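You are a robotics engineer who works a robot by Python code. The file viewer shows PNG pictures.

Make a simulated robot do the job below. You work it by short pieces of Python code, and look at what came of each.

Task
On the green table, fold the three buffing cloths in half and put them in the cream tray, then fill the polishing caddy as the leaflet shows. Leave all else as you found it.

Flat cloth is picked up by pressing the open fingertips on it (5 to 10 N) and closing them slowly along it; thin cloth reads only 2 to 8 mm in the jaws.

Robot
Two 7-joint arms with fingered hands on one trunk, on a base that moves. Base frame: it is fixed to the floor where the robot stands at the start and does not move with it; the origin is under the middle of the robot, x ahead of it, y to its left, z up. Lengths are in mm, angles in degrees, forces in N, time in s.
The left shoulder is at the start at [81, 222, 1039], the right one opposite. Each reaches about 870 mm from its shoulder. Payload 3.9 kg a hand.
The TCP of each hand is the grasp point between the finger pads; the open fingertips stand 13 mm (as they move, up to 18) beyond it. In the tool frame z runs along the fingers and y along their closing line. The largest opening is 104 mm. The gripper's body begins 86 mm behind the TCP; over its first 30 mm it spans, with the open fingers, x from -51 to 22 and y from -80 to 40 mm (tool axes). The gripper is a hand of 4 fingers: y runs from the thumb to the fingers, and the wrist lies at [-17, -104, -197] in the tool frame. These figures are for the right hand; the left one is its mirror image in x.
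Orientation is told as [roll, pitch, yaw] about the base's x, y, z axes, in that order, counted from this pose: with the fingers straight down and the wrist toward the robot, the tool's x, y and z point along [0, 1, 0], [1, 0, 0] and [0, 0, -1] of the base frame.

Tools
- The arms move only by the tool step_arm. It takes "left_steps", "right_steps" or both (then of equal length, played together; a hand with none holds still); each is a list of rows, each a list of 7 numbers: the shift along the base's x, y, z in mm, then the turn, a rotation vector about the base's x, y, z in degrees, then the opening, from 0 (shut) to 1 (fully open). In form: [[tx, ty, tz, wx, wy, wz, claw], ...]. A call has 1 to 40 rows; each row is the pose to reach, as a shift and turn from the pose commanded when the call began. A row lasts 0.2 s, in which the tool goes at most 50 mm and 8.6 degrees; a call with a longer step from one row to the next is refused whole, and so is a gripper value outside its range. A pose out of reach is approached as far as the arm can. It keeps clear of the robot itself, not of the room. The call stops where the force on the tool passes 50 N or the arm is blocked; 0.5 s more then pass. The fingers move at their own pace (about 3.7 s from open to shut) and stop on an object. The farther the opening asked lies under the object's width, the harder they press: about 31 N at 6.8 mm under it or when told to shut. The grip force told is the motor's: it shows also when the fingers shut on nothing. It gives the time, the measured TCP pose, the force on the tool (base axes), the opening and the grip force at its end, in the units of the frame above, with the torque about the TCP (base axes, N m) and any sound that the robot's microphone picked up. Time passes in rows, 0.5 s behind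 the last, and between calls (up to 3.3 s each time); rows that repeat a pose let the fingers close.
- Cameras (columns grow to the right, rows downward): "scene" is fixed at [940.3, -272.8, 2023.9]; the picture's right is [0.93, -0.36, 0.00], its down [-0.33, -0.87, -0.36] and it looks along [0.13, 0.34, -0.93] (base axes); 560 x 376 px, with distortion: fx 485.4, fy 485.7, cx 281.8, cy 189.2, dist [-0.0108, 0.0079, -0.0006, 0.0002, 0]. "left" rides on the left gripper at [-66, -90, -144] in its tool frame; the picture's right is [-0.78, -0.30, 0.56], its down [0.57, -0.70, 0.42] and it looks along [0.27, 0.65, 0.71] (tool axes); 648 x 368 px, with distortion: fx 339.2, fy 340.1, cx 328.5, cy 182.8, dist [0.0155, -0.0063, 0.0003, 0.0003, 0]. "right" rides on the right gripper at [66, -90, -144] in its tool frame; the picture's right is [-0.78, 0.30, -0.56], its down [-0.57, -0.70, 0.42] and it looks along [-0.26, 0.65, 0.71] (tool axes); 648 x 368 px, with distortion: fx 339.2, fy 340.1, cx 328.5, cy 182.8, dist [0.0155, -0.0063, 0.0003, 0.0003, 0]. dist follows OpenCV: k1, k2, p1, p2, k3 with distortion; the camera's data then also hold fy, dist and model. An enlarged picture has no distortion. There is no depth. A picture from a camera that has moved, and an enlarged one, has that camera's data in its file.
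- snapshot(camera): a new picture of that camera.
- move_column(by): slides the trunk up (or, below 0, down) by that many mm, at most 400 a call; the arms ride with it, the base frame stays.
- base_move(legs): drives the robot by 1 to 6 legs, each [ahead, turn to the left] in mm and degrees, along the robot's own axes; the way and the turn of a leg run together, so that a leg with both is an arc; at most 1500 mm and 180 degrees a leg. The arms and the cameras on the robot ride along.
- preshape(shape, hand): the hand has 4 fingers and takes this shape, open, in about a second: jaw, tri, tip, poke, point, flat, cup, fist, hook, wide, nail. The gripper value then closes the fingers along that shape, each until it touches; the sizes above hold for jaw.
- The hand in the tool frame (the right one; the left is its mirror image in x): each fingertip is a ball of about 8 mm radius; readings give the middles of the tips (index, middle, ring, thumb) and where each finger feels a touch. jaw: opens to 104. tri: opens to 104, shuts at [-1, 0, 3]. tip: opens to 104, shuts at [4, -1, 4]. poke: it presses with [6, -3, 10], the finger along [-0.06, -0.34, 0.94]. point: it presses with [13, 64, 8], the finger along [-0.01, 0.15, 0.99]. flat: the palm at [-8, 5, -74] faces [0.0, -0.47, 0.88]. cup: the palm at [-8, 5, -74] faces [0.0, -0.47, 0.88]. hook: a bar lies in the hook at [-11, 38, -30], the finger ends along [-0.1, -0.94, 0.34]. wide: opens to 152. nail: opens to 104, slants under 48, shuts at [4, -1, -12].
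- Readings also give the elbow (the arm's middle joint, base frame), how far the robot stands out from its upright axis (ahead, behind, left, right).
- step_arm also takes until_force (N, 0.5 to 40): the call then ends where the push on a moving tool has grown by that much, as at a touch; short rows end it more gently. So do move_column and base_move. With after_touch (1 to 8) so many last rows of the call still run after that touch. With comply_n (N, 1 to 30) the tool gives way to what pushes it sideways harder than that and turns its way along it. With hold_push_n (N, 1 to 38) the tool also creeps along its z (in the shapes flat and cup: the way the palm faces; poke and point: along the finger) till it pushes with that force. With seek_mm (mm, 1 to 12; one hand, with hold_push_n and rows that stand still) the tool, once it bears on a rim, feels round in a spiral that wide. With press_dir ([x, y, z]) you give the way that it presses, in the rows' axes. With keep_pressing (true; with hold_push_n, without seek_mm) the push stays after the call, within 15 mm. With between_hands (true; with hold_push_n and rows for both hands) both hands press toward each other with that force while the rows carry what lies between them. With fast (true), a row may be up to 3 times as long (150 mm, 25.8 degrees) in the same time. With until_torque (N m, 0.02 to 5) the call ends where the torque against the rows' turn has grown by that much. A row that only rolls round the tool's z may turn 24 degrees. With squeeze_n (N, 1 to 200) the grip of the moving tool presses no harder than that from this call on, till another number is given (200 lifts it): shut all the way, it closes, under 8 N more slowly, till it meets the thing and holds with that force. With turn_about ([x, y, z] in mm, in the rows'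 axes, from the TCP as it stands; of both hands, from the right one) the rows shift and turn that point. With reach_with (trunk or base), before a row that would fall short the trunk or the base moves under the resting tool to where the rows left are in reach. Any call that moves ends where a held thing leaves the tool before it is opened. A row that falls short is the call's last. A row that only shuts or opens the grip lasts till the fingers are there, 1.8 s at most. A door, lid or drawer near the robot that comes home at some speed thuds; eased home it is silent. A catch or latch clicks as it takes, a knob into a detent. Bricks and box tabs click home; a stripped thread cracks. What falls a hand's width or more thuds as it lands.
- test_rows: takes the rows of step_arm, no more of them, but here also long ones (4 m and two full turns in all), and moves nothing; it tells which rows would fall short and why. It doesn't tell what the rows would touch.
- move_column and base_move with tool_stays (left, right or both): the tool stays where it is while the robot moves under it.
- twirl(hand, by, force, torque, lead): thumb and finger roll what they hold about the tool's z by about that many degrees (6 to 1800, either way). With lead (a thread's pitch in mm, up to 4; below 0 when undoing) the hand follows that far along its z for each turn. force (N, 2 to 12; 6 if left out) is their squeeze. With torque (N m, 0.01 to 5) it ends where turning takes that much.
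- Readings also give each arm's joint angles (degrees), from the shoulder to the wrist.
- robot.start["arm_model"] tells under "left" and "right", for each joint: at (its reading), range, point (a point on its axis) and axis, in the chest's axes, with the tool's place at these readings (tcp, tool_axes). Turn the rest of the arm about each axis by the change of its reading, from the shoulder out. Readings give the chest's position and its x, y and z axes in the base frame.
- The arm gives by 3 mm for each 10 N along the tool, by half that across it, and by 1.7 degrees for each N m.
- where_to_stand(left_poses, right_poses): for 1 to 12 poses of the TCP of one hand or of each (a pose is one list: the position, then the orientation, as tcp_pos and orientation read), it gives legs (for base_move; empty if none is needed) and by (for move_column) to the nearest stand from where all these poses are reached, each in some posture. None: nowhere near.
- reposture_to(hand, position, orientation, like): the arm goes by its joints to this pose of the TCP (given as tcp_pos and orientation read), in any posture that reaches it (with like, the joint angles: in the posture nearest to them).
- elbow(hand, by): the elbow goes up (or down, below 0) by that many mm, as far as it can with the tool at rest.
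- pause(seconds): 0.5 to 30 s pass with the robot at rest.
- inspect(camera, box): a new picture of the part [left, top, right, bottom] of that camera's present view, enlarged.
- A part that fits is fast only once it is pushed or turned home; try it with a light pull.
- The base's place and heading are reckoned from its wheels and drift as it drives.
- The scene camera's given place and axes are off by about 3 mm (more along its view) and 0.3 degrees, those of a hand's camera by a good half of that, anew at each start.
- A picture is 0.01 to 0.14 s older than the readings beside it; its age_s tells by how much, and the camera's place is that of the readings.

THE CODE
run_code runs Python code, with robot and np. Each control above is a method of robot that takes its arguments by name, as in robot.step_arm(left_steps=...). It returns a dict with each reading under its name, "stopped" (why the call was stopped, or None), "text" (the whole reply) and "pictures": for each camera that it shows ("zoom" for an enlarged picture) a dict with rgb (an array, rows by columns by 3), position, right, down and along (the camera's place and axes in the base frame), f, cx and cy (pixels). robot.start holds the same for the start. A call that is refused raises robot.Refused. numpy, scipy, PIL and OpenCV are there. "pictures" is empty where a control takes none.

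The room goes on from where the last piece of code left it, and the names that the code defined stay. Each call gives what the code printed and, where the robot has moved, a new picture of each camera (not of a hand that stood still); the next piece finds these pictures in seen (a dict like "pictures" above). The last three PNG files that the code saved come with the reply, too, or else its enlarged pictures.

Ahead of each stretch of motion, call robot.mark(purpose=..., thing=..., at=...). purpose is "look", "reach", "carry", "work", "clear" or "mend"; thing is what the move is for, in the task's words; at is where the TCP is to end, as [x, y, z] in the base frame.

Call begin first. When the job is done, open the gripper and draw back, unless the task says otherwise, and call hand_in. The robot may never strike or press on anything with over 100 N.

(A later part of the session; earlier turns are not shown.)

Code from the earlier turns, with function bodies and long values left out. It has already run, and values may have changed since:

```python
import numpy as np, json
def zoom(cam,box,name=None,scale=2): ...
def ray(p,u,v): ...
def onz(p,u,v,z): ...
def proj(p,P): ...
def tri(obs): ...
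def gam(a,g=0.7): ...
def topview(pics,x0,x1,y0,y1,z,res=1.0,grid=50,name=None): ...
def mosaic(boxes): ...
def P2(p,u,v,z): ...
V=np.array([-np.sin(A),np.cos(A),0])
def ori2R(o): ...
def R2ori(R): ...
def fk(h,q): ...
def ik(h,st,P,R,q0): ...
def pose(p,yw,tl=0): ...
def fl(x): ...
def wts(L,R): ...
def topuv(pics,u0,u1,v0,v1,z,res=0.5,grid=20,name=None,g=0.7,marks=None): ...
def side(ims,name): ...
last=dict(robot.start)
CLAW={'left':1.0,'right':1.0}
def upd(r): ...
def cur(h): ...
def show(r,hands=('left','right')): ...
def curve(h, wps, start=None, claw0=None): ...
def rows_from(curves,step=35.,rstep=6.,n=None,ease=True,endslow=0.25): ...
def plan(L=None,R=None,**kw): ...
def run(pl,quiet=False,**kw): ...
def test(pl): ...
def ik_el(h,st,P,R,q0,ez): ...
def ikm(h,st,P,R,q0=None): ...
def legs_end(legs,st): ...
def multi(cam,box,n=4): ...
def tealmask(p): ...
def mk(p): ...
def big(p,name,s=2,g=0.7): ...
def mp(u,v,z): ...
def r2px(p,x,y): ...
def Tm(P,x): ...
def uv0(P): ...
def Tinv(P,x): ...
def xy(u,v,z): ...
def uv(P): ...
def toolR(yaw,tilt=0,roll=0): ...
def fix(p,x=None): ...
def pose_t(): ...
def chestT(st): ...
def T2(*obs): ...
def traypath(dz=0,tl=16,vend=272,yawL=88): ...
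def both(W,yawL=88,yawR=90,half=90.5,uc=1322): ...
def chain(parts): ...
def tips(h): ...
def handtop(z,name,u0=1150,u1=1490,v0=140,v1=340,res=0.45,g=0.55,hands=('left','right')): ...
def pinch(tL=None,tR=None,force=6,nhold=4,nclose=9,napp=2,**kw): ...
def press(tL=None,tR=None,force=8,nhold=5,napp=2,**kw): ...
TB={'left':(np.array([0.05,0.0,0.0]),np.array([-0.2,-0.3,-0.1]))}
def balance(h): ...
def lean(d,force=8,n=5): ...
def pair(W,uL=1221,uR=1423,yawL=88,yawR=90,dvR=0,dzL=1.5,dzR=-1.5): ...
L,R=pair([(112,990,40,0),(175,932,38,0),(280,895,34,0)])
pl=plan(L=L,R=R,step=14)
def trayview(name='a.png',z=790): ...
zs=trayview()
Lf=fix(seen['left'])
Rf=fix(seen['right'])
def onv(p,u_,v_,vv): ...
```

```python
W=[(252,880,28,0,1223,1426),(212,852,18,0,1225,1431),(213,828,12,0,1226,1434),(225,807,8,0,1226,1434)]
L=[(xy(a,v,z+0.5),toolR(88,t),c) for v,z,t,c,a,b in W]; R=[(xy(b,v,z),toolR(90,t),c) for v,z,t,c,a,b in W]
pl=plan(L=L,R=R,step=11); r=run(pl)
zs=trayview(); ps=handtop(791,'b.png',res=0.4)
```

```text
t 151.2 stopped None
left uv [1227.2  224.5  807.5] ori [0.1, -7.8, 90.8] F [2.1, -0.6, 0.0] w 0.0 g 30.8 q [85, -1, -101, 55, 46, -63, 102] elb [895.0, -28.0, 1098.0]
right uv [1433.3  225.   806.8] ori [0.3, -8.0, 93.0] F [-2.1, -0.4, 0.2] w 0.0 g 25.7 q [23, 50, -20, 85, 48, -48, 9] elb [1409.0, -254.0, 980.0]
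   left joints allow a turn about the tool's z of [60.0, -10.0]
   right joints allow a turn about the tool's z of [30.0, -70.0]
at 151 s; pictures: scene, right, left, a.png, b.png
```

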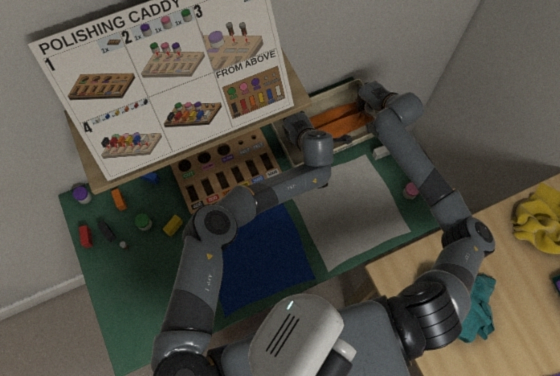

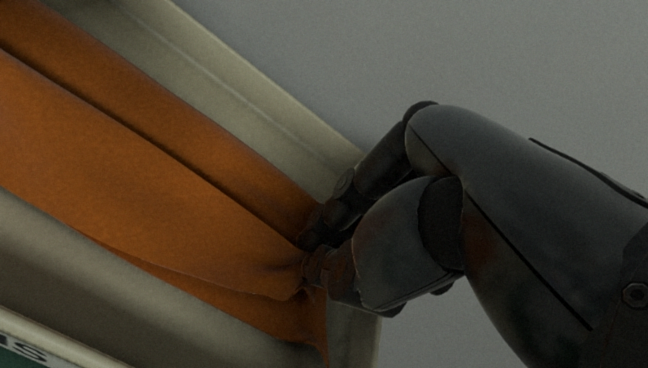

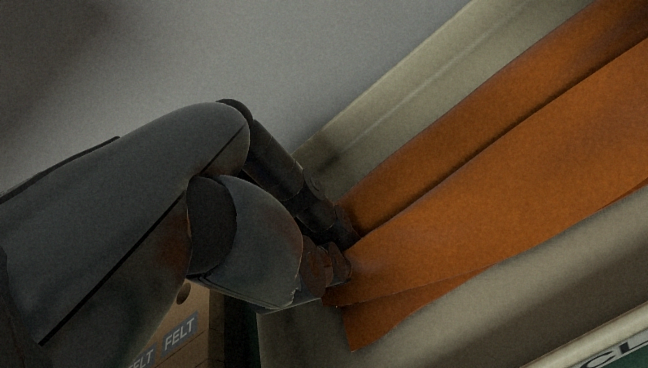

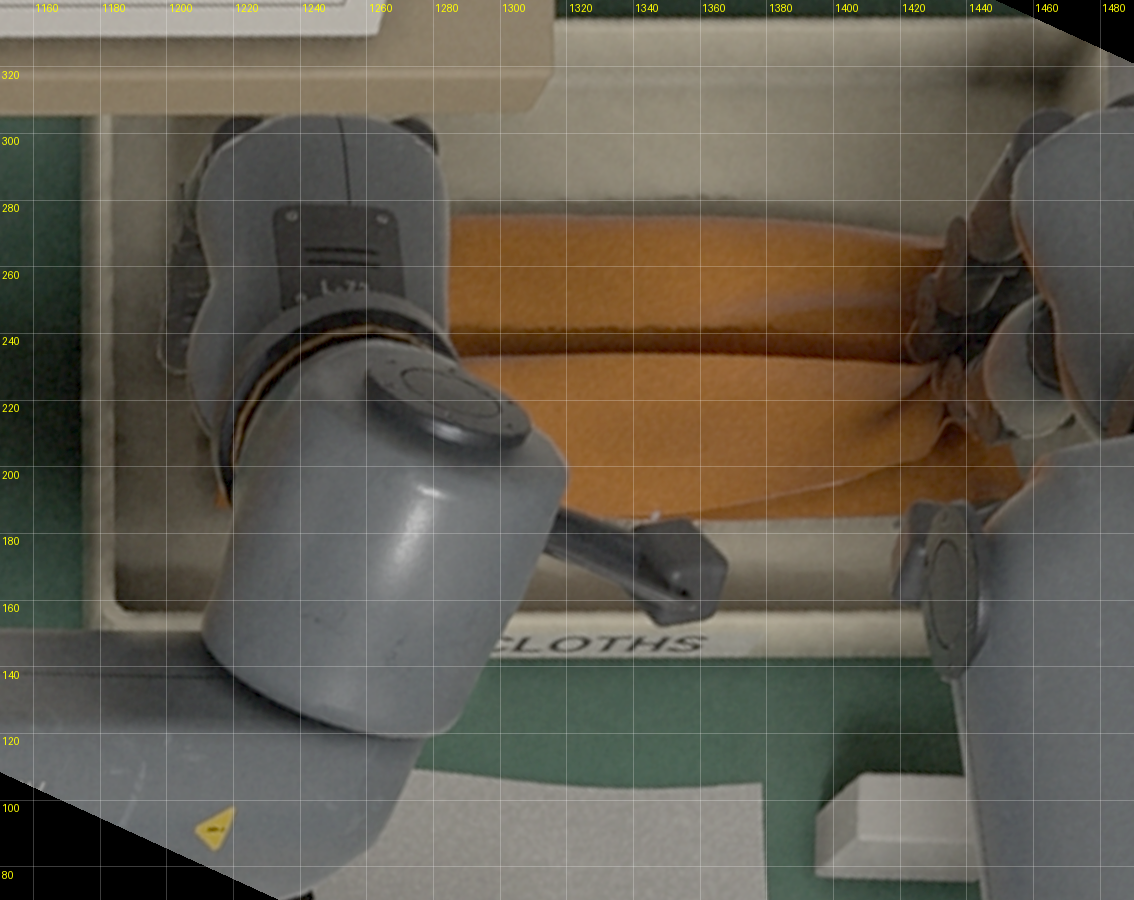

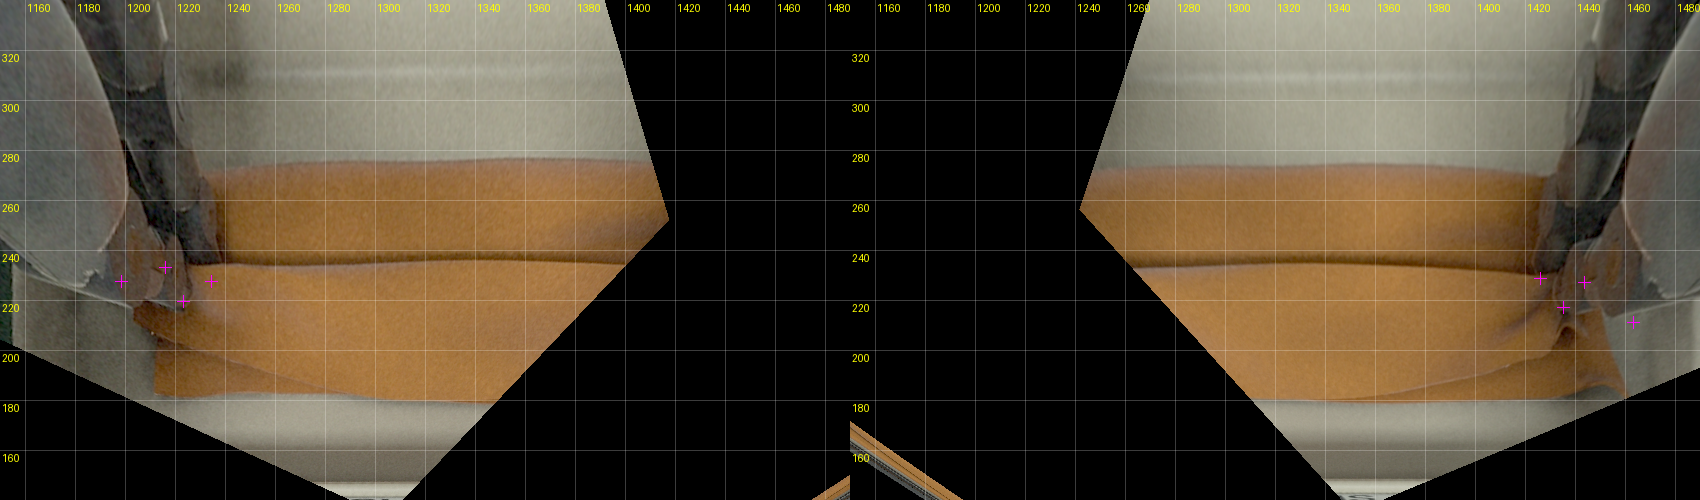

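```python
s3=tuple(pose_t()); print(s3)
G={'hang':[('left',(620,70,1045),90,35),('right',(826,70,1045),90,35)],
   'lay':[('left',(620,-50,810),90,5),('right',(826,-50,810),90,5)],
   'drag':[('left',(615,-115,800),90,5),('right',(830,-115,800),90,5)],
   'mid':[('left',(632,-20,797),90,0),('right',(814,-20,797),90,0)],
   'blue':[('left',(891,-18,797),90,0),('right',(1075,-18,797),90,0)],
   'white':[('left',(1168,-18,797),90,0),('right',(1352,-18,797),90,0)]}
for g,ps_ in G.items():
    for h,p,y,t in ps_:
        print(g,h,[round(ikm(h,s3+(zz,),xy(*p),toolR(y,t))[0]) for zz in (1143,1200,1260,1320,1380)],ikm(h,s3+(1300,),xy(*p),toolR(y,t))[1].round())
```

```text
(np.float64(957.2), np.float64(-396.3), np.float64(81.85))
hang left [-26, -7, 0, 14, 19] [-53.  48.  10. 134. -31. -19.  80.]
hang right [9, 13, 19, 25, 26] [ 38.   2. -81.  98. -35. -91.  83.]
lay left [-16, 5, 17, 30, 38] [-42.  78. -28. 113. -47. -27. 120.]
lay right [11, 21, 25, 24, 21] [ 20.   2. -90.  85. -23. -81.  91.]
drag left [3, 11, 13, 27, 27] [-48.  82. -31. 113. -64. -32. 139.]
drag right [6, 23, 26, 26, 23] [  9.   4. -92.  88. -34. -82.  91.]
mid left [0, 11, 23, 35, 48] [-28.  79. -39. 113. -27. -30. 106.]
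mid right [17, 22, 23, 21, 17] [ 27.  -2. -89.  78. -11. -78.  91.]
blue left [3, 10, 21, 32, 45] [  0.  45. -66. 116. -21. -69.  89.]
blue right [8, 16, 25, 37, 49] [  3.  37. -65. 111. -17. -62.  70.]
white left [11, 17, 25, 23, 18] [ 31.  -0. -85.  76.  -6. -84. 102.]
white right [12, 19, 28, 40, 47] [-10.  68. -40. 108.   7. -27.  58.]
at 151 s; pictures: none, as the robot has not moved
```

```python
robot.mark(purpose='mend',thing='orange buffing cloth',at=fl(xy(812,-100,805)))
L,R=pair([(215,850,14,0),(150,900,18,0),(95,930,20,0)],uL=1226,uR=1431,dzL=0.5,dzR=0)
pl=plan(L=L,R=R,step=20); r=run(pl)
r=upd(robot.move_column(by=150)); show(r); print(r['chest position'])
L=[(xy(1000,40,1060),toolR(90,18),0),(xy(720,55,1045),toolR(90,15),0),(xy(607,85,1030),toolR(90,15),0)]
R=[(xy(1205,40,1060),toolR(90,18),0),(xy(925,55,1045),toolR(90,15),0),(xy(812,85,1030),toolR(90,15),0)]
pl=plan(L=L,R=R,step=30); test(pl)
```

```text
t 154.1 stopped None
left uv [1225.4   95.1  931.1] ori [-0.2, -20.2, 90.9] F [3.7, -0.3, -0.9] w 0.0 g 31.2 q [97, 9, -96, 96, 40, -92, 121] elb [870.0, -7.0, 1175.0]
right uv [1430.1   94.4  930.3] ori [-0.2, -19.8, 93.2] F [-3.5, -0.8, 0.0] w 0.0 g 24.6 q [-13, 61, 10, 123, 49, -47, 17] elb [1438.0, -414.0, 1006.0]
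   left joints allow a turn about the tool's z of [90.0, -50.0]
   right joints allow a turn about the tool's z of [30.0, -200.0]
t 156.6 stopped None
left uv [1225.9   95.  1080.7] ori [-0.1, -20.2, 90.9] F [4.2, -0.2, -0.8] w 0.0 g 31.3 q [97, 9, -96, 96, 40, -92, 121] elb [870.0, -7.0, 1324.0]
right uv [1430.7   94.4 1079.5] ori [-0.1, -19.7, 93.2] F [-3.7, -0.8, -0.1] w 0.0 g 24.9 q [-13, 61, 10, 123, 49, -47, 17] elb [1438.0, -415.0, 1156.0]
[1008.8, -317.7, 1293.6]
23 rows: left hand would fall short: row 14, 15, 16, 17, 18, 19, 20, 21, 22, 23 (row 14: the arm would meet the robot's body; short by 31.0 mm and 0.0 degrees; another posture of the arm reaches the last pose; with reach_with the robot looks for a place from which the rows are in reach)
right hand would fall short: row 12, 13, 14, 15, 16, 17, 18, 19, 20, 21, 22, 23 (row 12: joint 1, 2, 4 at its end (1 is at the shoulder); short by 11.0 mm and 0.0 degrees; another posture of the arm reaches the last pose; with reach_with the robot looks for a place from which the rows are in reach)
left fingertips at the last pose, as now bent (base frame): [[639.0, 147.0, 1027.0], [621.0, 149.0, 1027.0], [604.0, 142.0, 1031.0], [629.0, 138.0, 1027.0]]
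right fingertips at the last pose, as now bent (base frame): [[832.0, 157.0, 1028.0], [850.0, 155.0, 1028.0], [870.0, 133.0, 1091.0], [841.0, 146.0, 1027.0]]
at 157 s; pictures: scene, right, left
```

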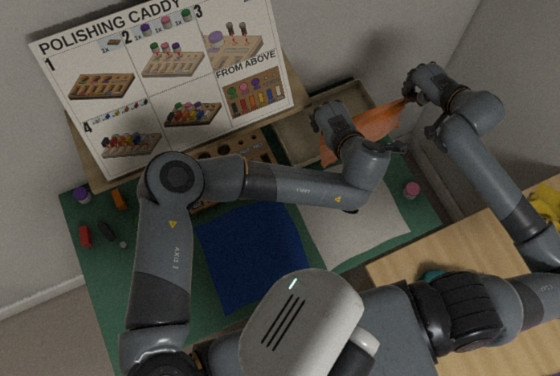

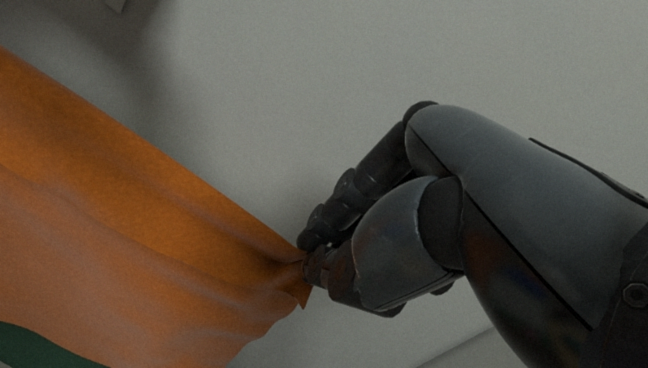

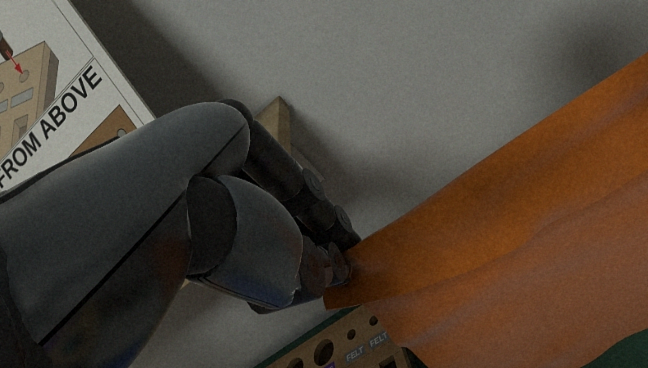

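```python
zL=zoom('left',[300,120,648,368],'a.png',scale=1.8);zR=zoom('right',[0,100,348,368],'b.png',scale=1.8)
zs=zoom('scene',[290,70,440,190],'c.png')
```

```text
at 159 s; pictures: a.png, b.png, c.png
```

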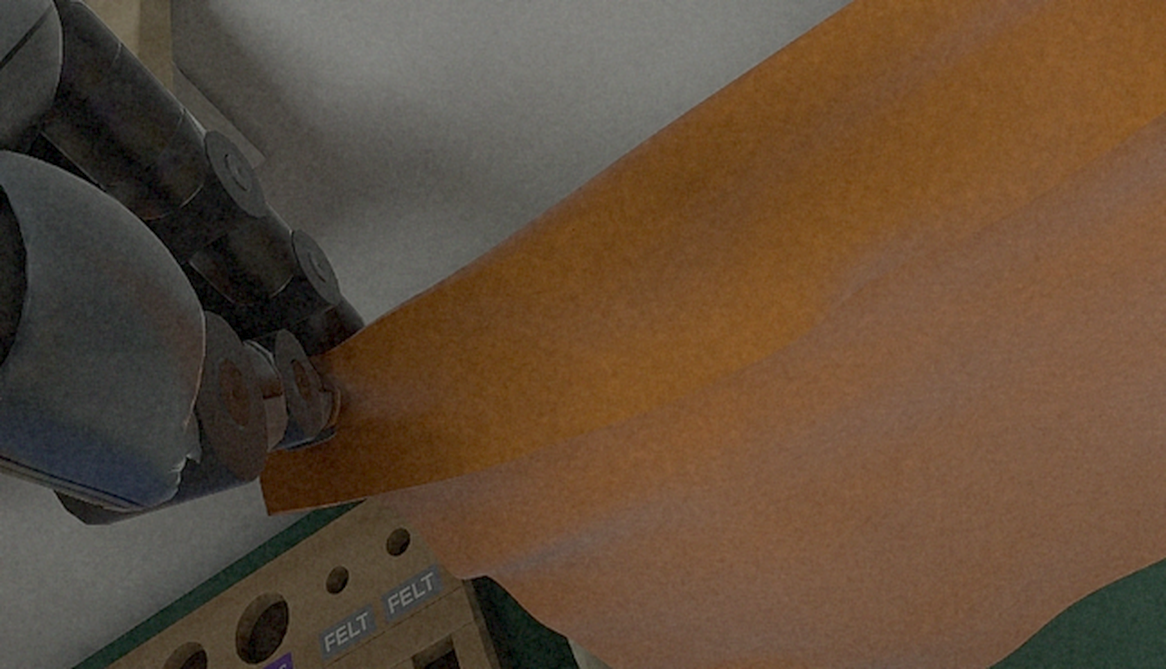

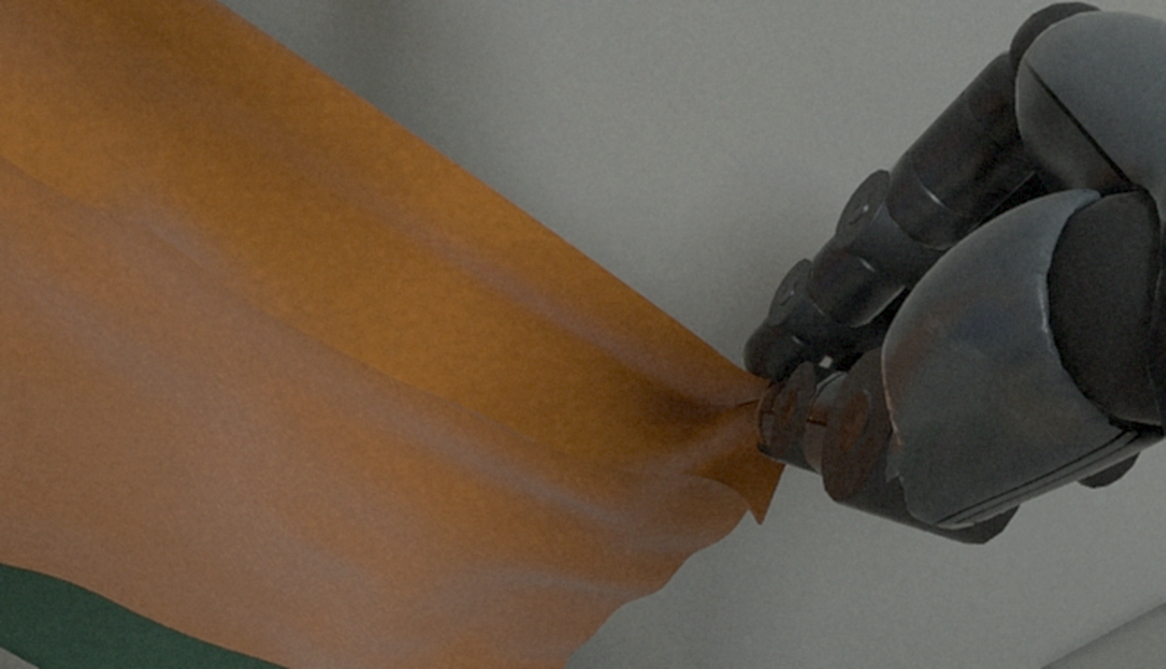

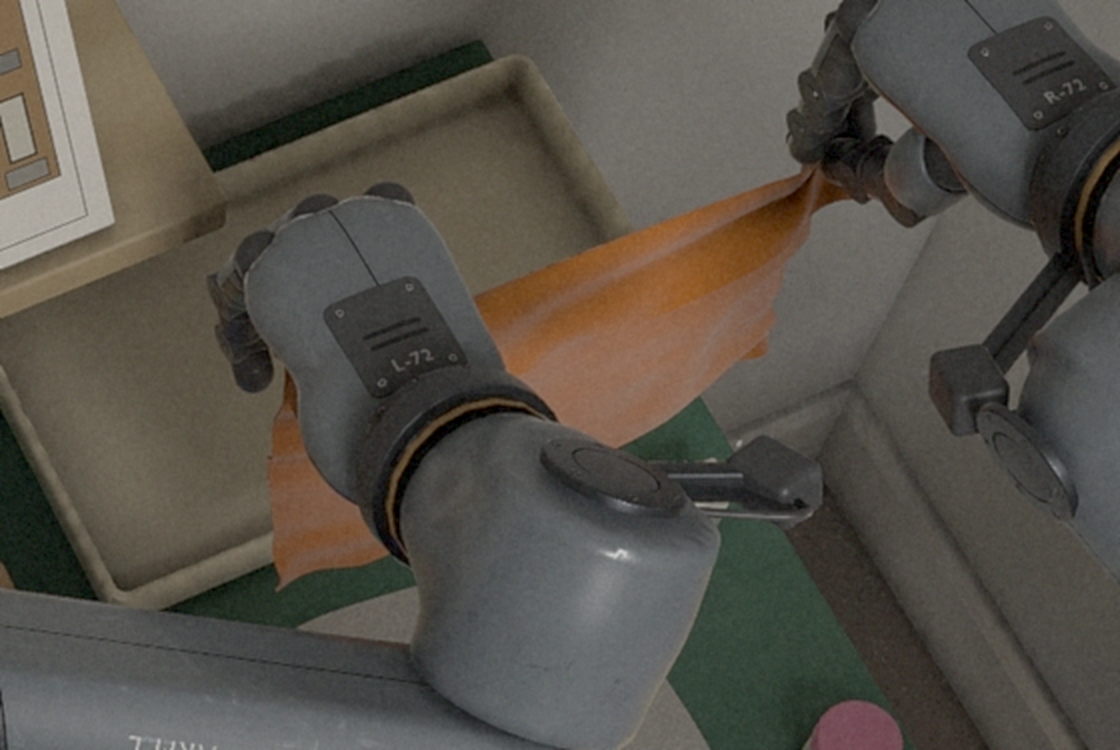

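```python
def TS(*obs):
    X,e=tri([(p,(u+.5)/s-.5,(v+.5)/s-.5) for p,u,v,s in obs]); return uv0(X).round(1),e
a,b=fix(zL),fix(zR)
print('kink',TS((a,835,295,1.8),(b,150,203,1.8)))
print('edge',TS((b,560,455,1.8),(zs,720,285,2)),TS((b,400,385,1.8),(zs,650,318,2)))
print('right corner',TS((b,760,522,1.8),(zs,850,203,2)))
print('crest',TS((b,500,190,1.8),(zs,660,222,2)))
print('tail',TS((a,1060,610,1.8),(b,60,572,1.8)))
for vv in (60,75,90): print(vv,[onv(a,u_/1.8,v_/1.8,vv) for u_,v_ in [(268,513),(500,462),(835,295),(1160,118)]])
```

```text
kink (array([1311.7,   77.7, 1039.9]), [2.4, 2.4])
edge (array([1399.1,   89.7, 1021.2]), [4.6, 4.6]) (array([1364.2,   85.8, 1022.7]), [1.4, 1.4])
right corner (array([1446.2,   88.2, 1042.4]), [0.4, 0.4])
crest (array([1359.6,   93.5, 1077.8]), [1.5, 1.5])
tail (array([1321.3,   89.3,  877.6]), [2.5, 2.5])
60 [array([1218.5,   60. , 1083.7]), array([1252.1,   60. , 1065.5]), array([1308.2,   60. , 1058.1]), array([1356.5,   60. , 1054.5])]
75 [array([1208.4,   75. , 1068.8]), array([1247. ,   75. , 1047.9]), array([1311.4,   75. , 1039.3]), array([1366.9,   75. , 1035.2])]
90 [array([1198.3,   90. , 1053.8]), array([1241.9,   90. , 1030.2]), array([1314.7,   90. , 1020.6]), array([1377.3,   90. , 1015.8])]
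at 159 s; pictures: none, as the robot has not moved
```

```python
def carry_left(v,z,t,uend=607,yl=90,yr=90):
    L=[(xy(1120,v,z+25),toolR(90,t),0),(xy(850,v,z),toolR(yl,t),0),(xy(uend,85,z),toolR(90,t),0)]
    R=[(xy(1322,v,z+25),toolR(90,t),0),(xy(1052,v,z),toolR(yr,t),0),(xy(uend+202,85,z),toolR(90,t),0)]
    return plan(L=L,R=R,step=30)
for v,z,t in [(85,1005,15),(85,1005,5),(85,1005,28)]:
    r_=robot.test_rows(**carry_left(v,z,t)); print(v,z,t,r_['text'].split('left fingertips')[0])
```

```text
85 1005 15 every row is in reach

85 1005 5 every row is in reach

85 1005 28 every row is in reach
at 159 s; pictures: scene
```

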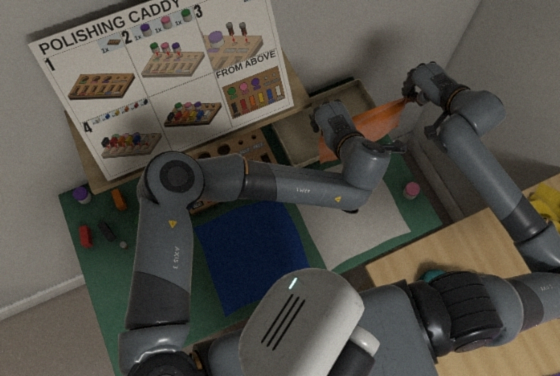

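```python
L=[(xy(1120,72,1035),toolR(90,15),0),(xy(850,74,1015),toolR(90,12),0),(xy(607,82,1003),toolR(90,12),0)]
R=[(xy(1322,72,1035),toolR(90,15),0),(xy(1052,74,1015),toolR(90,12),0),(xy(809,82,1003),toolR(90,12),0)]
pl=plan(L=L,R=R,step=30); t=robot.test_rows(**pl); print(t['text'][:300])
if 'every row is in reach' in t['text']:
    r=run(pl)
```

```text
every row is in reach
left fingertips at the last pose, as now bent (base frame): [[640.0, 144.0, 1000.0], [621.0, 146.0, 1000.0], [604.0, 139.0, 1004.0], [629.0, 135.0, 1000.0]]
right fingertips at the last pose, as now bent (base frame): [[829.0, 153.0, 1001.0], [847.0, 152.0, 1001.0], [867.0, 133
t 165.2 stopped None
left uv [ 605.8   82.7 1003.4] ori [0.5, -12.1, 92.9] F [0.7, -0.4, -0.7] w 0.0 g 31.1 q [-33, 39, 14, 138, 26, -57, 24] elb [551.0, -400.0, 1103.0]
right uv [ 809.5   81.3 1003.8] ori [-0.1, -12.3, 92.7] F [-0.3, -0.4, -0.1] w 0.0 g 25.3 q [42, -4, -73, 93, -10, -94, 77] elb [1147.0, -154.0, 1080.0]
   left joints allow a turn about the tool's z of [230.0, -20.0]
   right joints allow a turn about the tool's z of [10.0, -180.0]
at 165 s; pictures: scene, right, left
```

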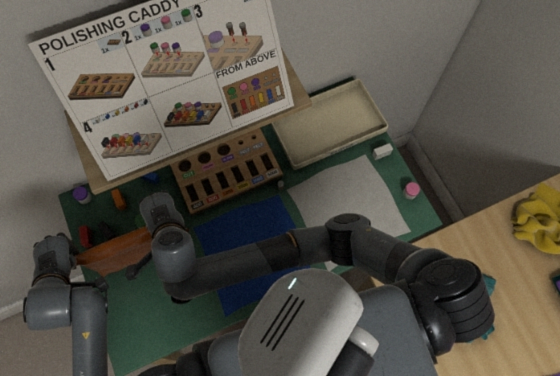

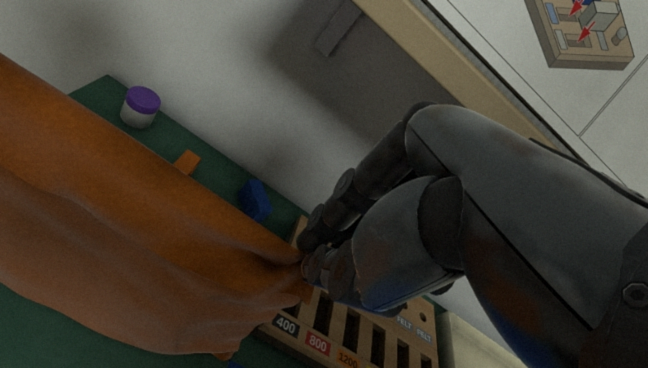

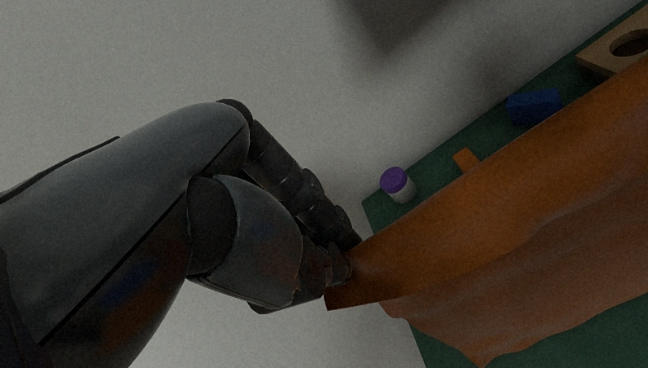

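```python
L,R=pair([(86,985,12,0),(62,968,11,0),(-58,856,8,0),(-66,835,6,0),(-66,806,4,0)],uL=607,uR=810,yawL=90,dzL=0,dzR=0)
pl=plan(L=L,R=R,step=16); t=robot.test_rows(**pl); print(t['text'][:300])
if 'every row is in reach' in t['text']:
    r=run(pl)
    zs=multi('scene',[70,215,240,376],3); topuv([zs],540,900,-200,160,784,0.4,20,'a.png',g=0.6)
    ps=handtop(785,'b.png',540,900,-200,160,0.5)
```

```text
every row is in reach
left fingertips at the last pose, as now bent (base frame): [[649.0, -5.0, 802.0], [630.0, -3.0, 801.0], [613.0, -9.0, 806.0], [638.0, -14.0, 804.0]]
right fingertips at the last pose, as now bent (base frame): [[837.0, 6.0, 802.0], [855.0, 5.0, 803.0], [874.0, -5.0, 870.0], [8
t 170.1 stopped None
left uv [607.  -66.3 805.9] ori [0.0, -3.8, 93.3] F [0.4, -0.1, 0.0] w 0.0 g 31.2 q [-53, 23, 0, 125, 14, -31, 12] elb [630.0, -507.0, 1121.0]
right uv [809.6 -65.1 805.4] ori [0.0, -4.1, 93.0] F [-0.3, -0.3, 0.0] w 0.0 g 24.7 q [29, 0, -97, 86, -14, -86, 100] elb [1168.0, -217.0, 1036.0]
   left joints allow a turn about the tool's z of [50.0, -20.0]
   right joints allow a turn about the tool's z of [10.0, -120.0]
at 170 s; pictures: scene, right, left, a.png, b.png
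```

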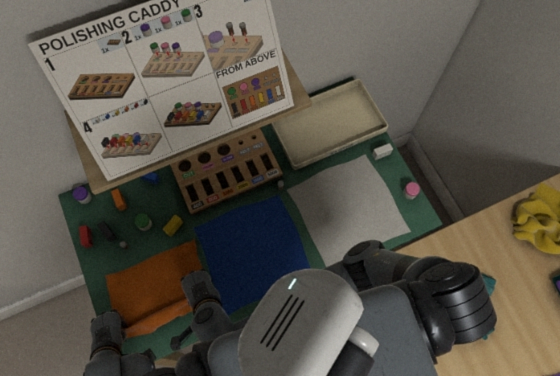

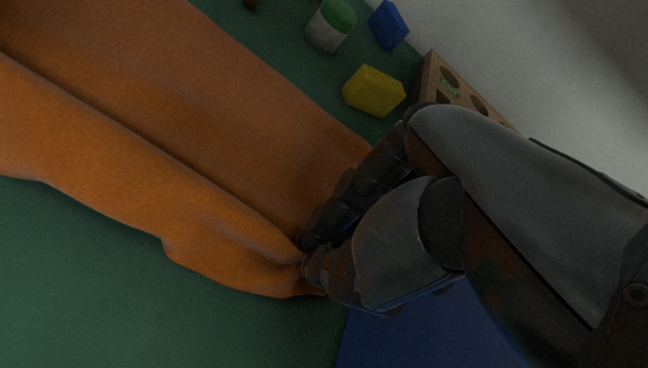

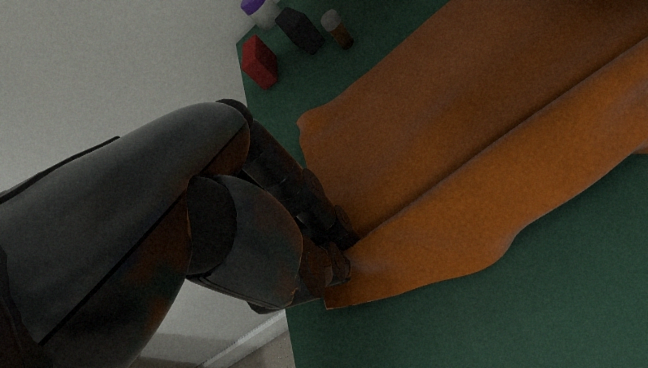

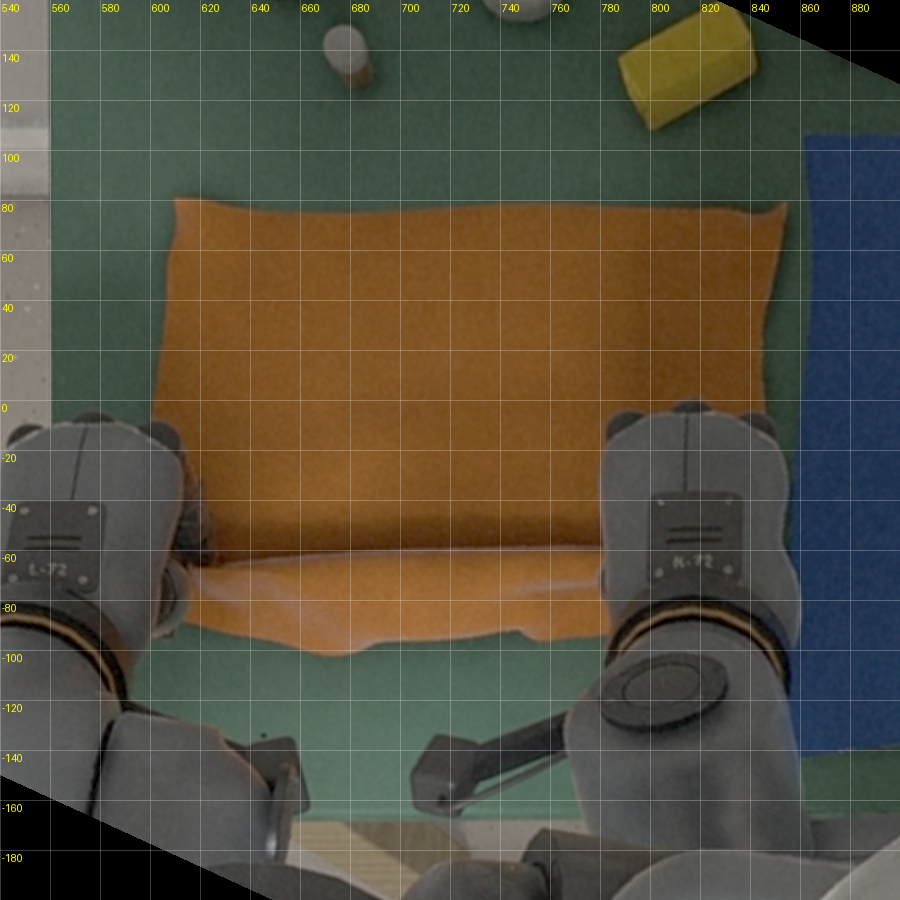

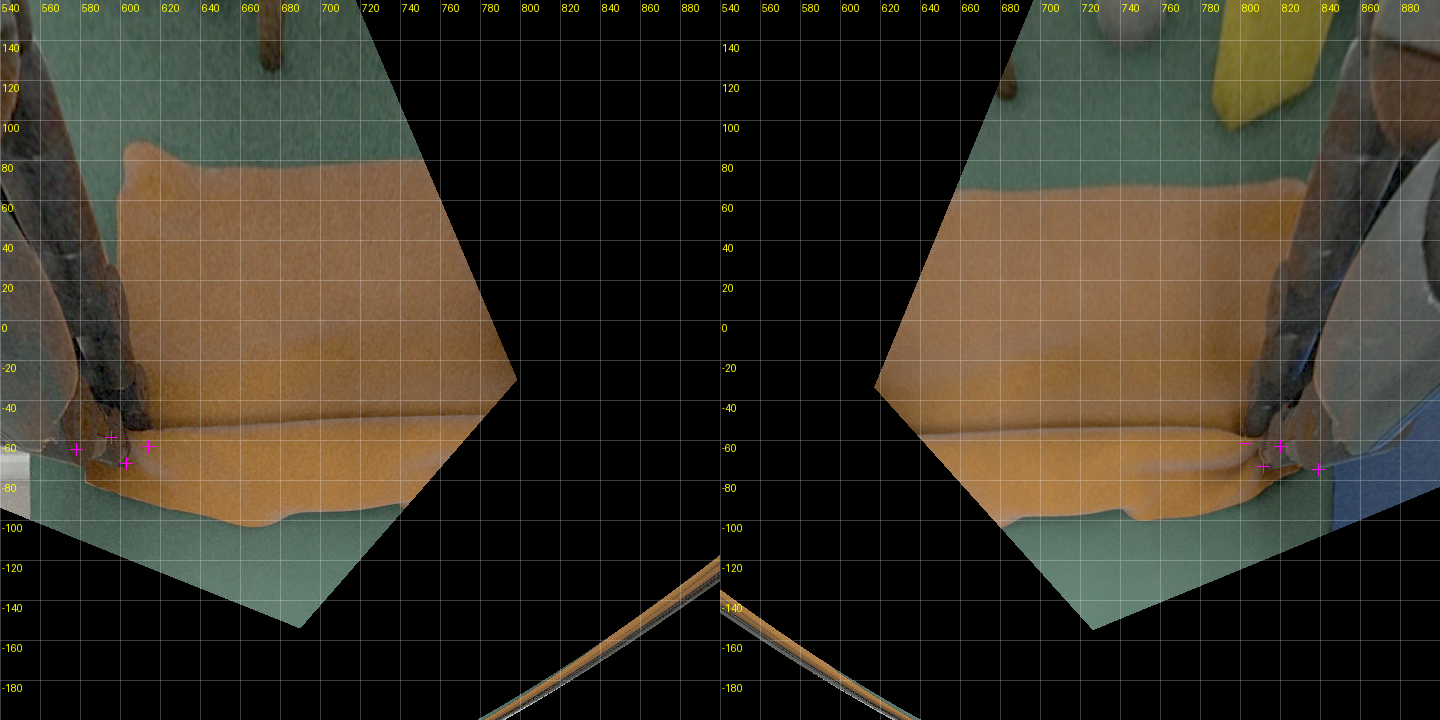

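```python
L,R=pair([(-90,803,4,0),(-116,802,4,0)],uL=607,uR=810,yawL=90,dzL=0,dzR=-2,dvR=-4)
pl=plan(L=L,R=R,step=12); t=robot.test_rows(**pl); print(t['text'][:400])
if 'every row is in reach' in t['text']:
    r=run(pl)
    zs=multi('scene',[70,215,240,376],3); topuv([zs],540,900,-200,160,784,0.4,20,'a.png',g=0.6)
```

```text
every row is in reach
left fingertips at the last pose, as now bent (base frame): [[651.0, -55.0, 798.0], [633.0, -51.0, 797.0], [615.0, -59.0, 802.0], [641.0, -63.0, 800.0]]
right fingertips at the last pose, as now bent (base frame): [[840.0, -49.0, 797.0], [858.0, -50.0, 798.0], [878.0, -60.0, 864.0], [850.0, -60.0, 798.0]]
t 171.8 stopped None
left uv [ 607.6 -116.2  801.4] ori [0.0, -3.9, 92.8] F [0.1, -0.1, -0.1] w 0.0 g 30.7 q [-61, 23, -1, 126, 14, -24, 9] elb [640.0, -538.0, 1155.0]
right uv [ 810.5 -120.2  800.2] ori [0.0, -4.2, 93.0] F [0.1, 0.6, 0.5] w 0.0 g 25.2 q [25, 1, -103, 88, -18, -90, 103] elb [1172.0, -237.0, 1027.0]
   left joints allow a turn about the tool's z of [290.0, -20.0]
   right joints allow a turn about the tool's z of [10.0, -130.0]
at 172 s; pictures: scene, right, left, a.png
```

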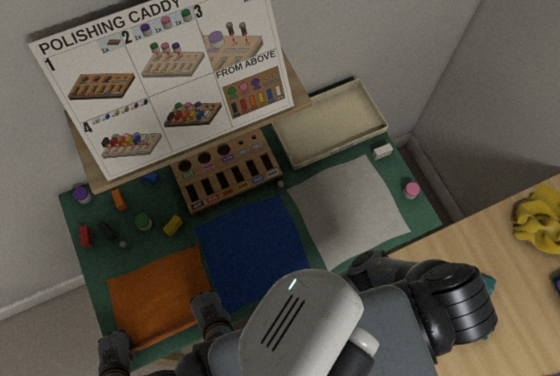

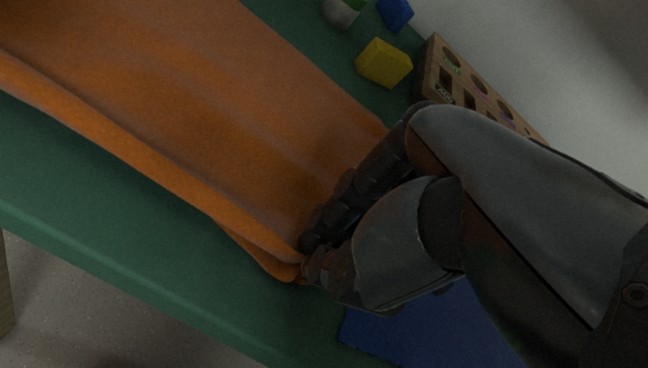

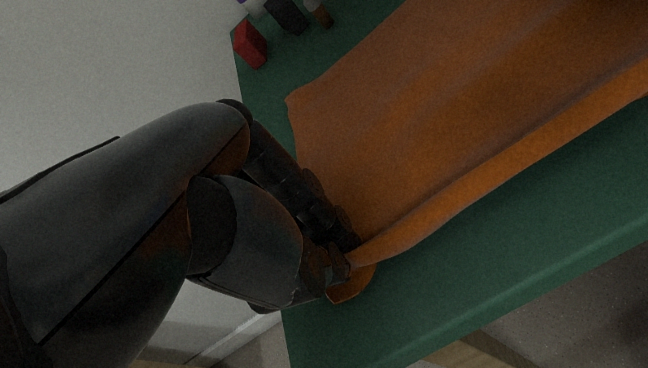

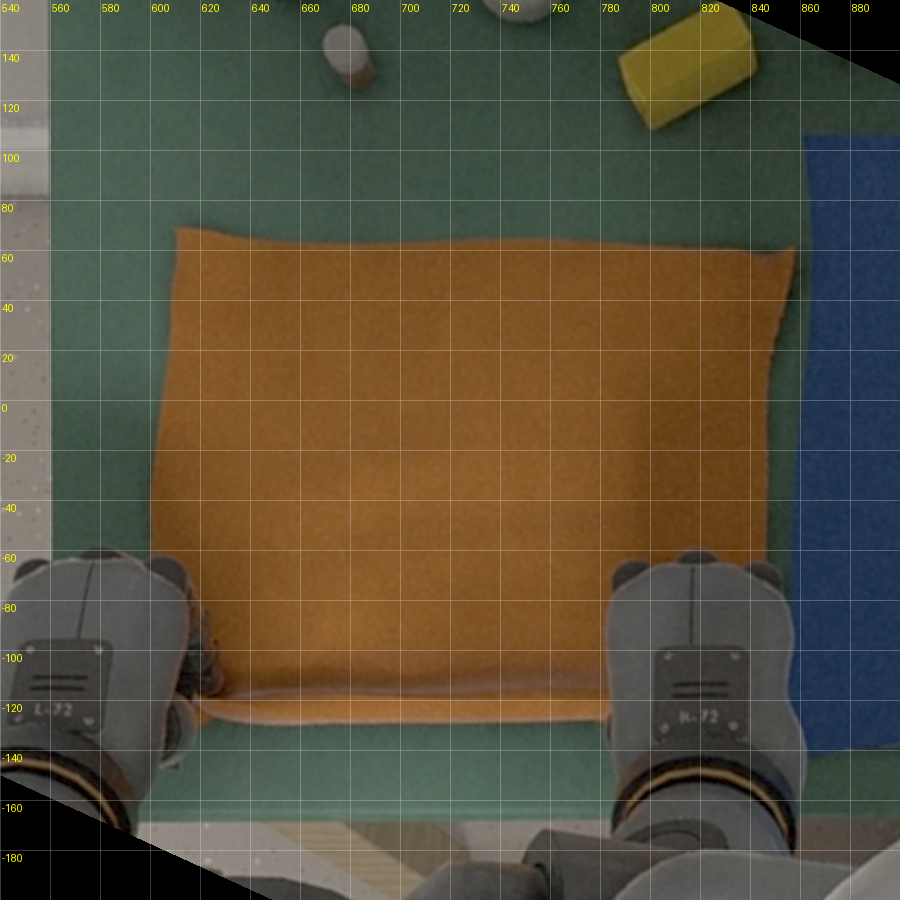

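```python
L1=[(xy(607,-116,803),toolR(90,4),0.3)];R1_=[(xy(810,-120,802),toolR(90,4),0.3)]
L2=[(xy(608,-114,828),toolR(90,3),0.36),(xy(618,-75,830),toolR(90,2),0.38),(xy(622,-60,812),toolR(90,0.5),0.38)]
R2_=[(xy(810,-118,827),toolR(90,3),0.36),(xy(810,-80,828),toolR(90,2),0.38),(xy(810,-66,809),toolR(90,0.8),0.38)]
pl=chain([(L1,R1_,dict(n=6,ease=False)),(L2,R2_,dict(step=14))]); t=robot.test_rows(**pl); print(t['text'][:200])
r=run(pl)
zs=multi('scene',[70,215,240,376],3); topuv([zs],540,900,-200,160,784,0.4,20,'a.png',g=0.6)
ps=handtop(783,'b.png',540,900,-200,160,0.5); print(tips('left'),tips('right'))
```

```text
every row is in reach
left fingertips at the last pose, as now bent (base frame): [[663.0, 2.0, 809.0], [645.0, 5.0, 808.0], [627.0, -2.0, 812.0], [652.0, -7.0, 810.0]]
right fingertips at the last po
t 176.5 stopped None
left uv [621.7 -59.7 812. ] ori [0.1, -0.6, 92.8] F [0.1, -0.3, 0.0] w 38.6 g 0.1 q [-51, 24, -1, 127, 12, -38, 14] elb [625.0, -497.0, 1114.0]
right uv [809.8 -66.2 809.4] ori [-0.1, -0.7, 93.0] F [0.1, 0.3, 0.0] w 38.4 g 0.1 q [29, 0, -95, 87, -11, -86, 97] elb [1170.0, -217.0, 1036.0]
   left joints allow a turn about the tool's z of [40.0, -10.0]
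   right joints allow a turn about the tool's z of [10.0, -110.0]
[[630.5 -32.8 808.9]
 [610.4 -32.9 808.3]
 [589.5 -32.  812.6]
 [622.3 -87.8 808.3]] [[800.9 -39.1 805.7]
 [820.9 -38.8 805.6]
 [839.6 -73.8 864.3]
 [809.5 -94.4 806.1]]
at 177 s; pictures: scene, right, left, a.png, b.png
```

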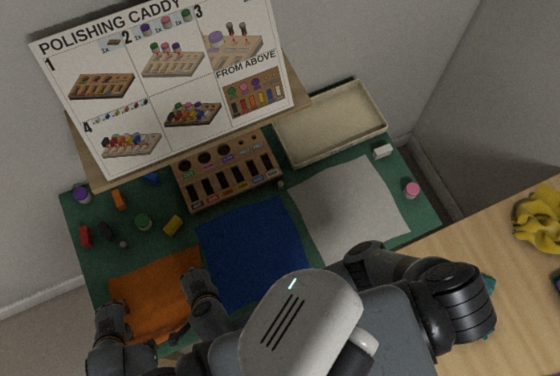

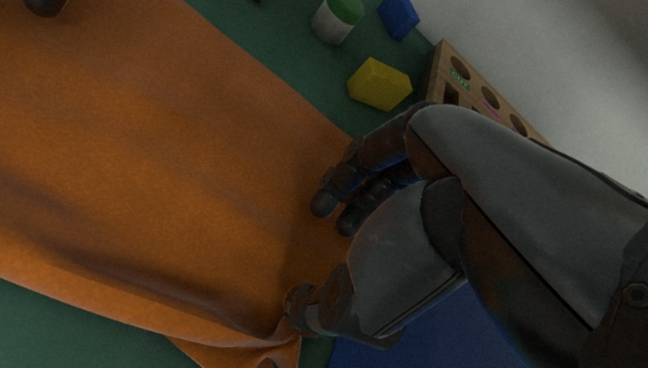

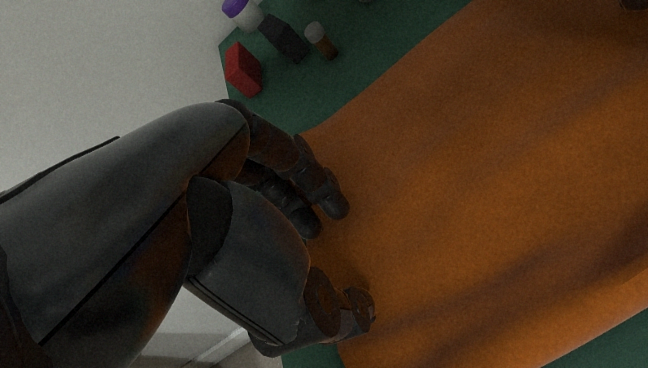

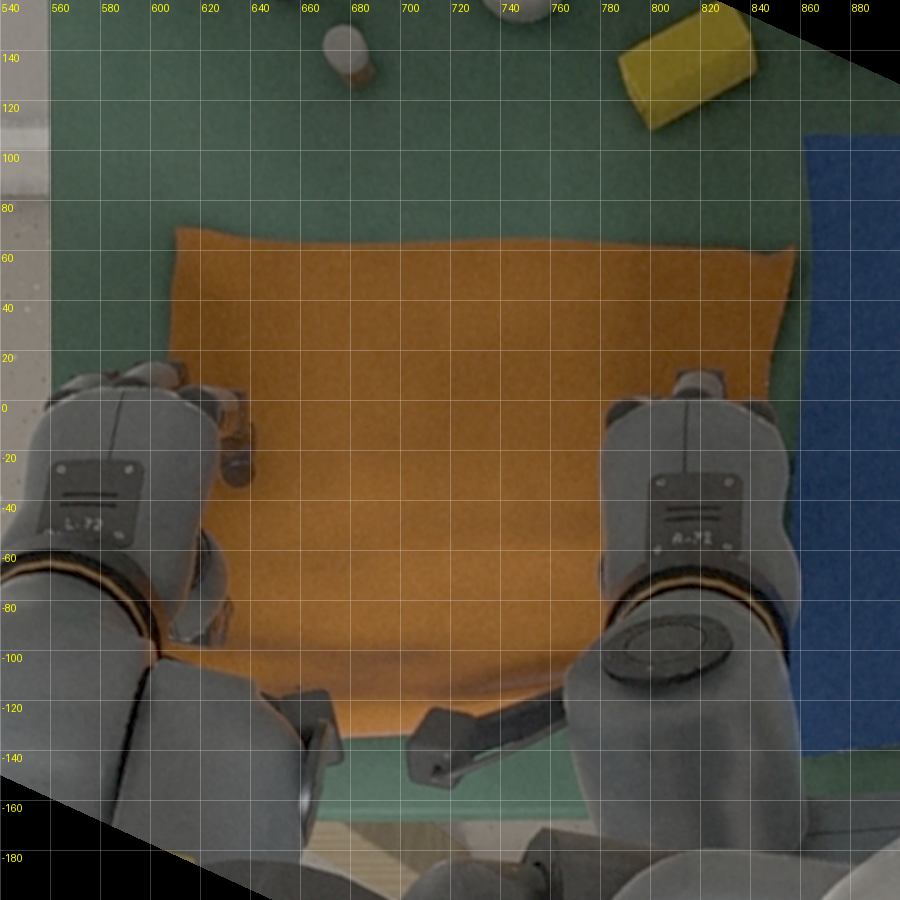

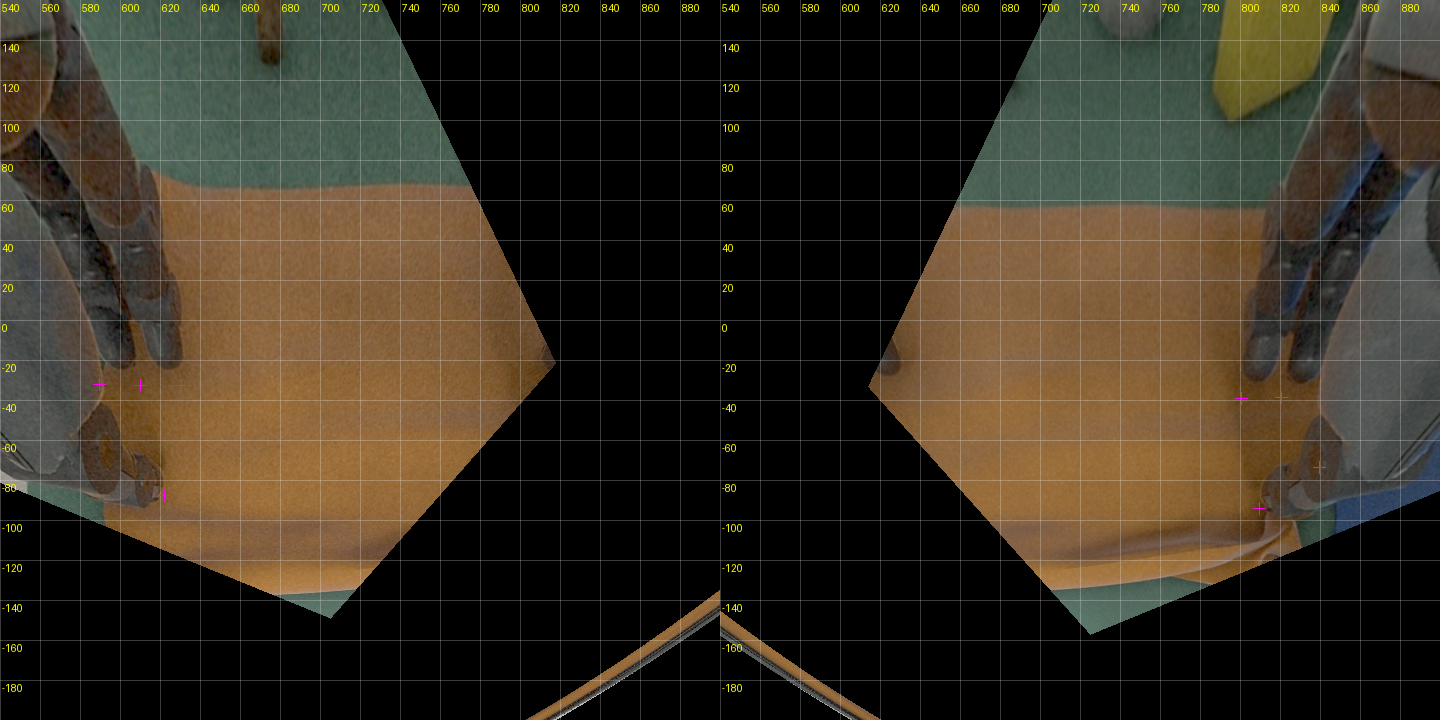

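```python
def press(tL=None,tR=None,force=9,nhold=6,napp=2,**kw):
    pl={}
    for h,t in(('left',tL),('right',tR)):
        if t is None: continue
        TB[h]=(np.array(last[h+'_torque']),np.array(last[h+'_wrist_force']))
        p,Rc=cur(h); d=np.array(t)-p; c=CLAW[h]
        rows=[list(d*f)+[0,0,0,c] for f in np.sin(np.linspace(0,np.pi/2,napp+1))[1:]]+[list(d)+[0,0,0,c]]*nhold
        pl[h+'_steps']=[fl(x) for x in rows]
    r=run(pl,hold_push_n=force,keep_pressing=True,**kw)
    return {k[:-6]:balance(k[:-6]) for k in pl}
robot.mark(purpose='work',thing='orange buffing cloth',at=fl(xy(810,-65,793)))
b=press(xy(622,-57.5,799),xy(810,-65,796))
```

```text
t 178.4 stopped None
left uv [621.7 -57.2 794.7] ori [-0.1, -0.8, 92.7] F [-1.6, -1.5, 8.8] w 37.0 g 0.0 q [-49, 24, -2, 123, 12, -36, 13] elb [627.0, -490.0, 1106.0]
right uv [809.9 -64.7 790.7] ori [0.2, -0.5, 93.1] F [1.6, 1.3, 9.7] w 38.4 g 0.0 q [28, 0, -96, 83, -11, -83, 98] elb [1166.0, -221.0, 1035.0]
   left_mean force [-1.8, -0.99, 9.66]
   left_still pressing with 9
   left_touch [None, None, None, [-2.7, -32.3, 13.1]]
   right_mean force [1.09, 0.8, 9.44]
   right_still pressing with 9
   right_touch [None, None, None, [4.3, -32.2, 13.6]]
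   left joints allow a turn about the tool's z of [40.0, -10.0]
   right joints allow a turn about the tool's z of [0.0, -110.0]
left tool F [ 1.7 -1.  -8.8] load centre x,y -2.0 -6.9 [[-8.0, 26.1, 4.7], [11.4, 26.7, 4.0], [32.3, 27.6, -0.3], [0.7, -27.9, 2.5]]
right tool F [-1.5  1.  -9.7] load centre x,y 0.5 -26.8 [[8.8, 27.0, 4.0], [-11.2, 27.3, 4.2], [-29.9, -7.0, -54.9], [0.3, -28.3, 3.0]]
at 178 s; pictures: scene, right, left
```

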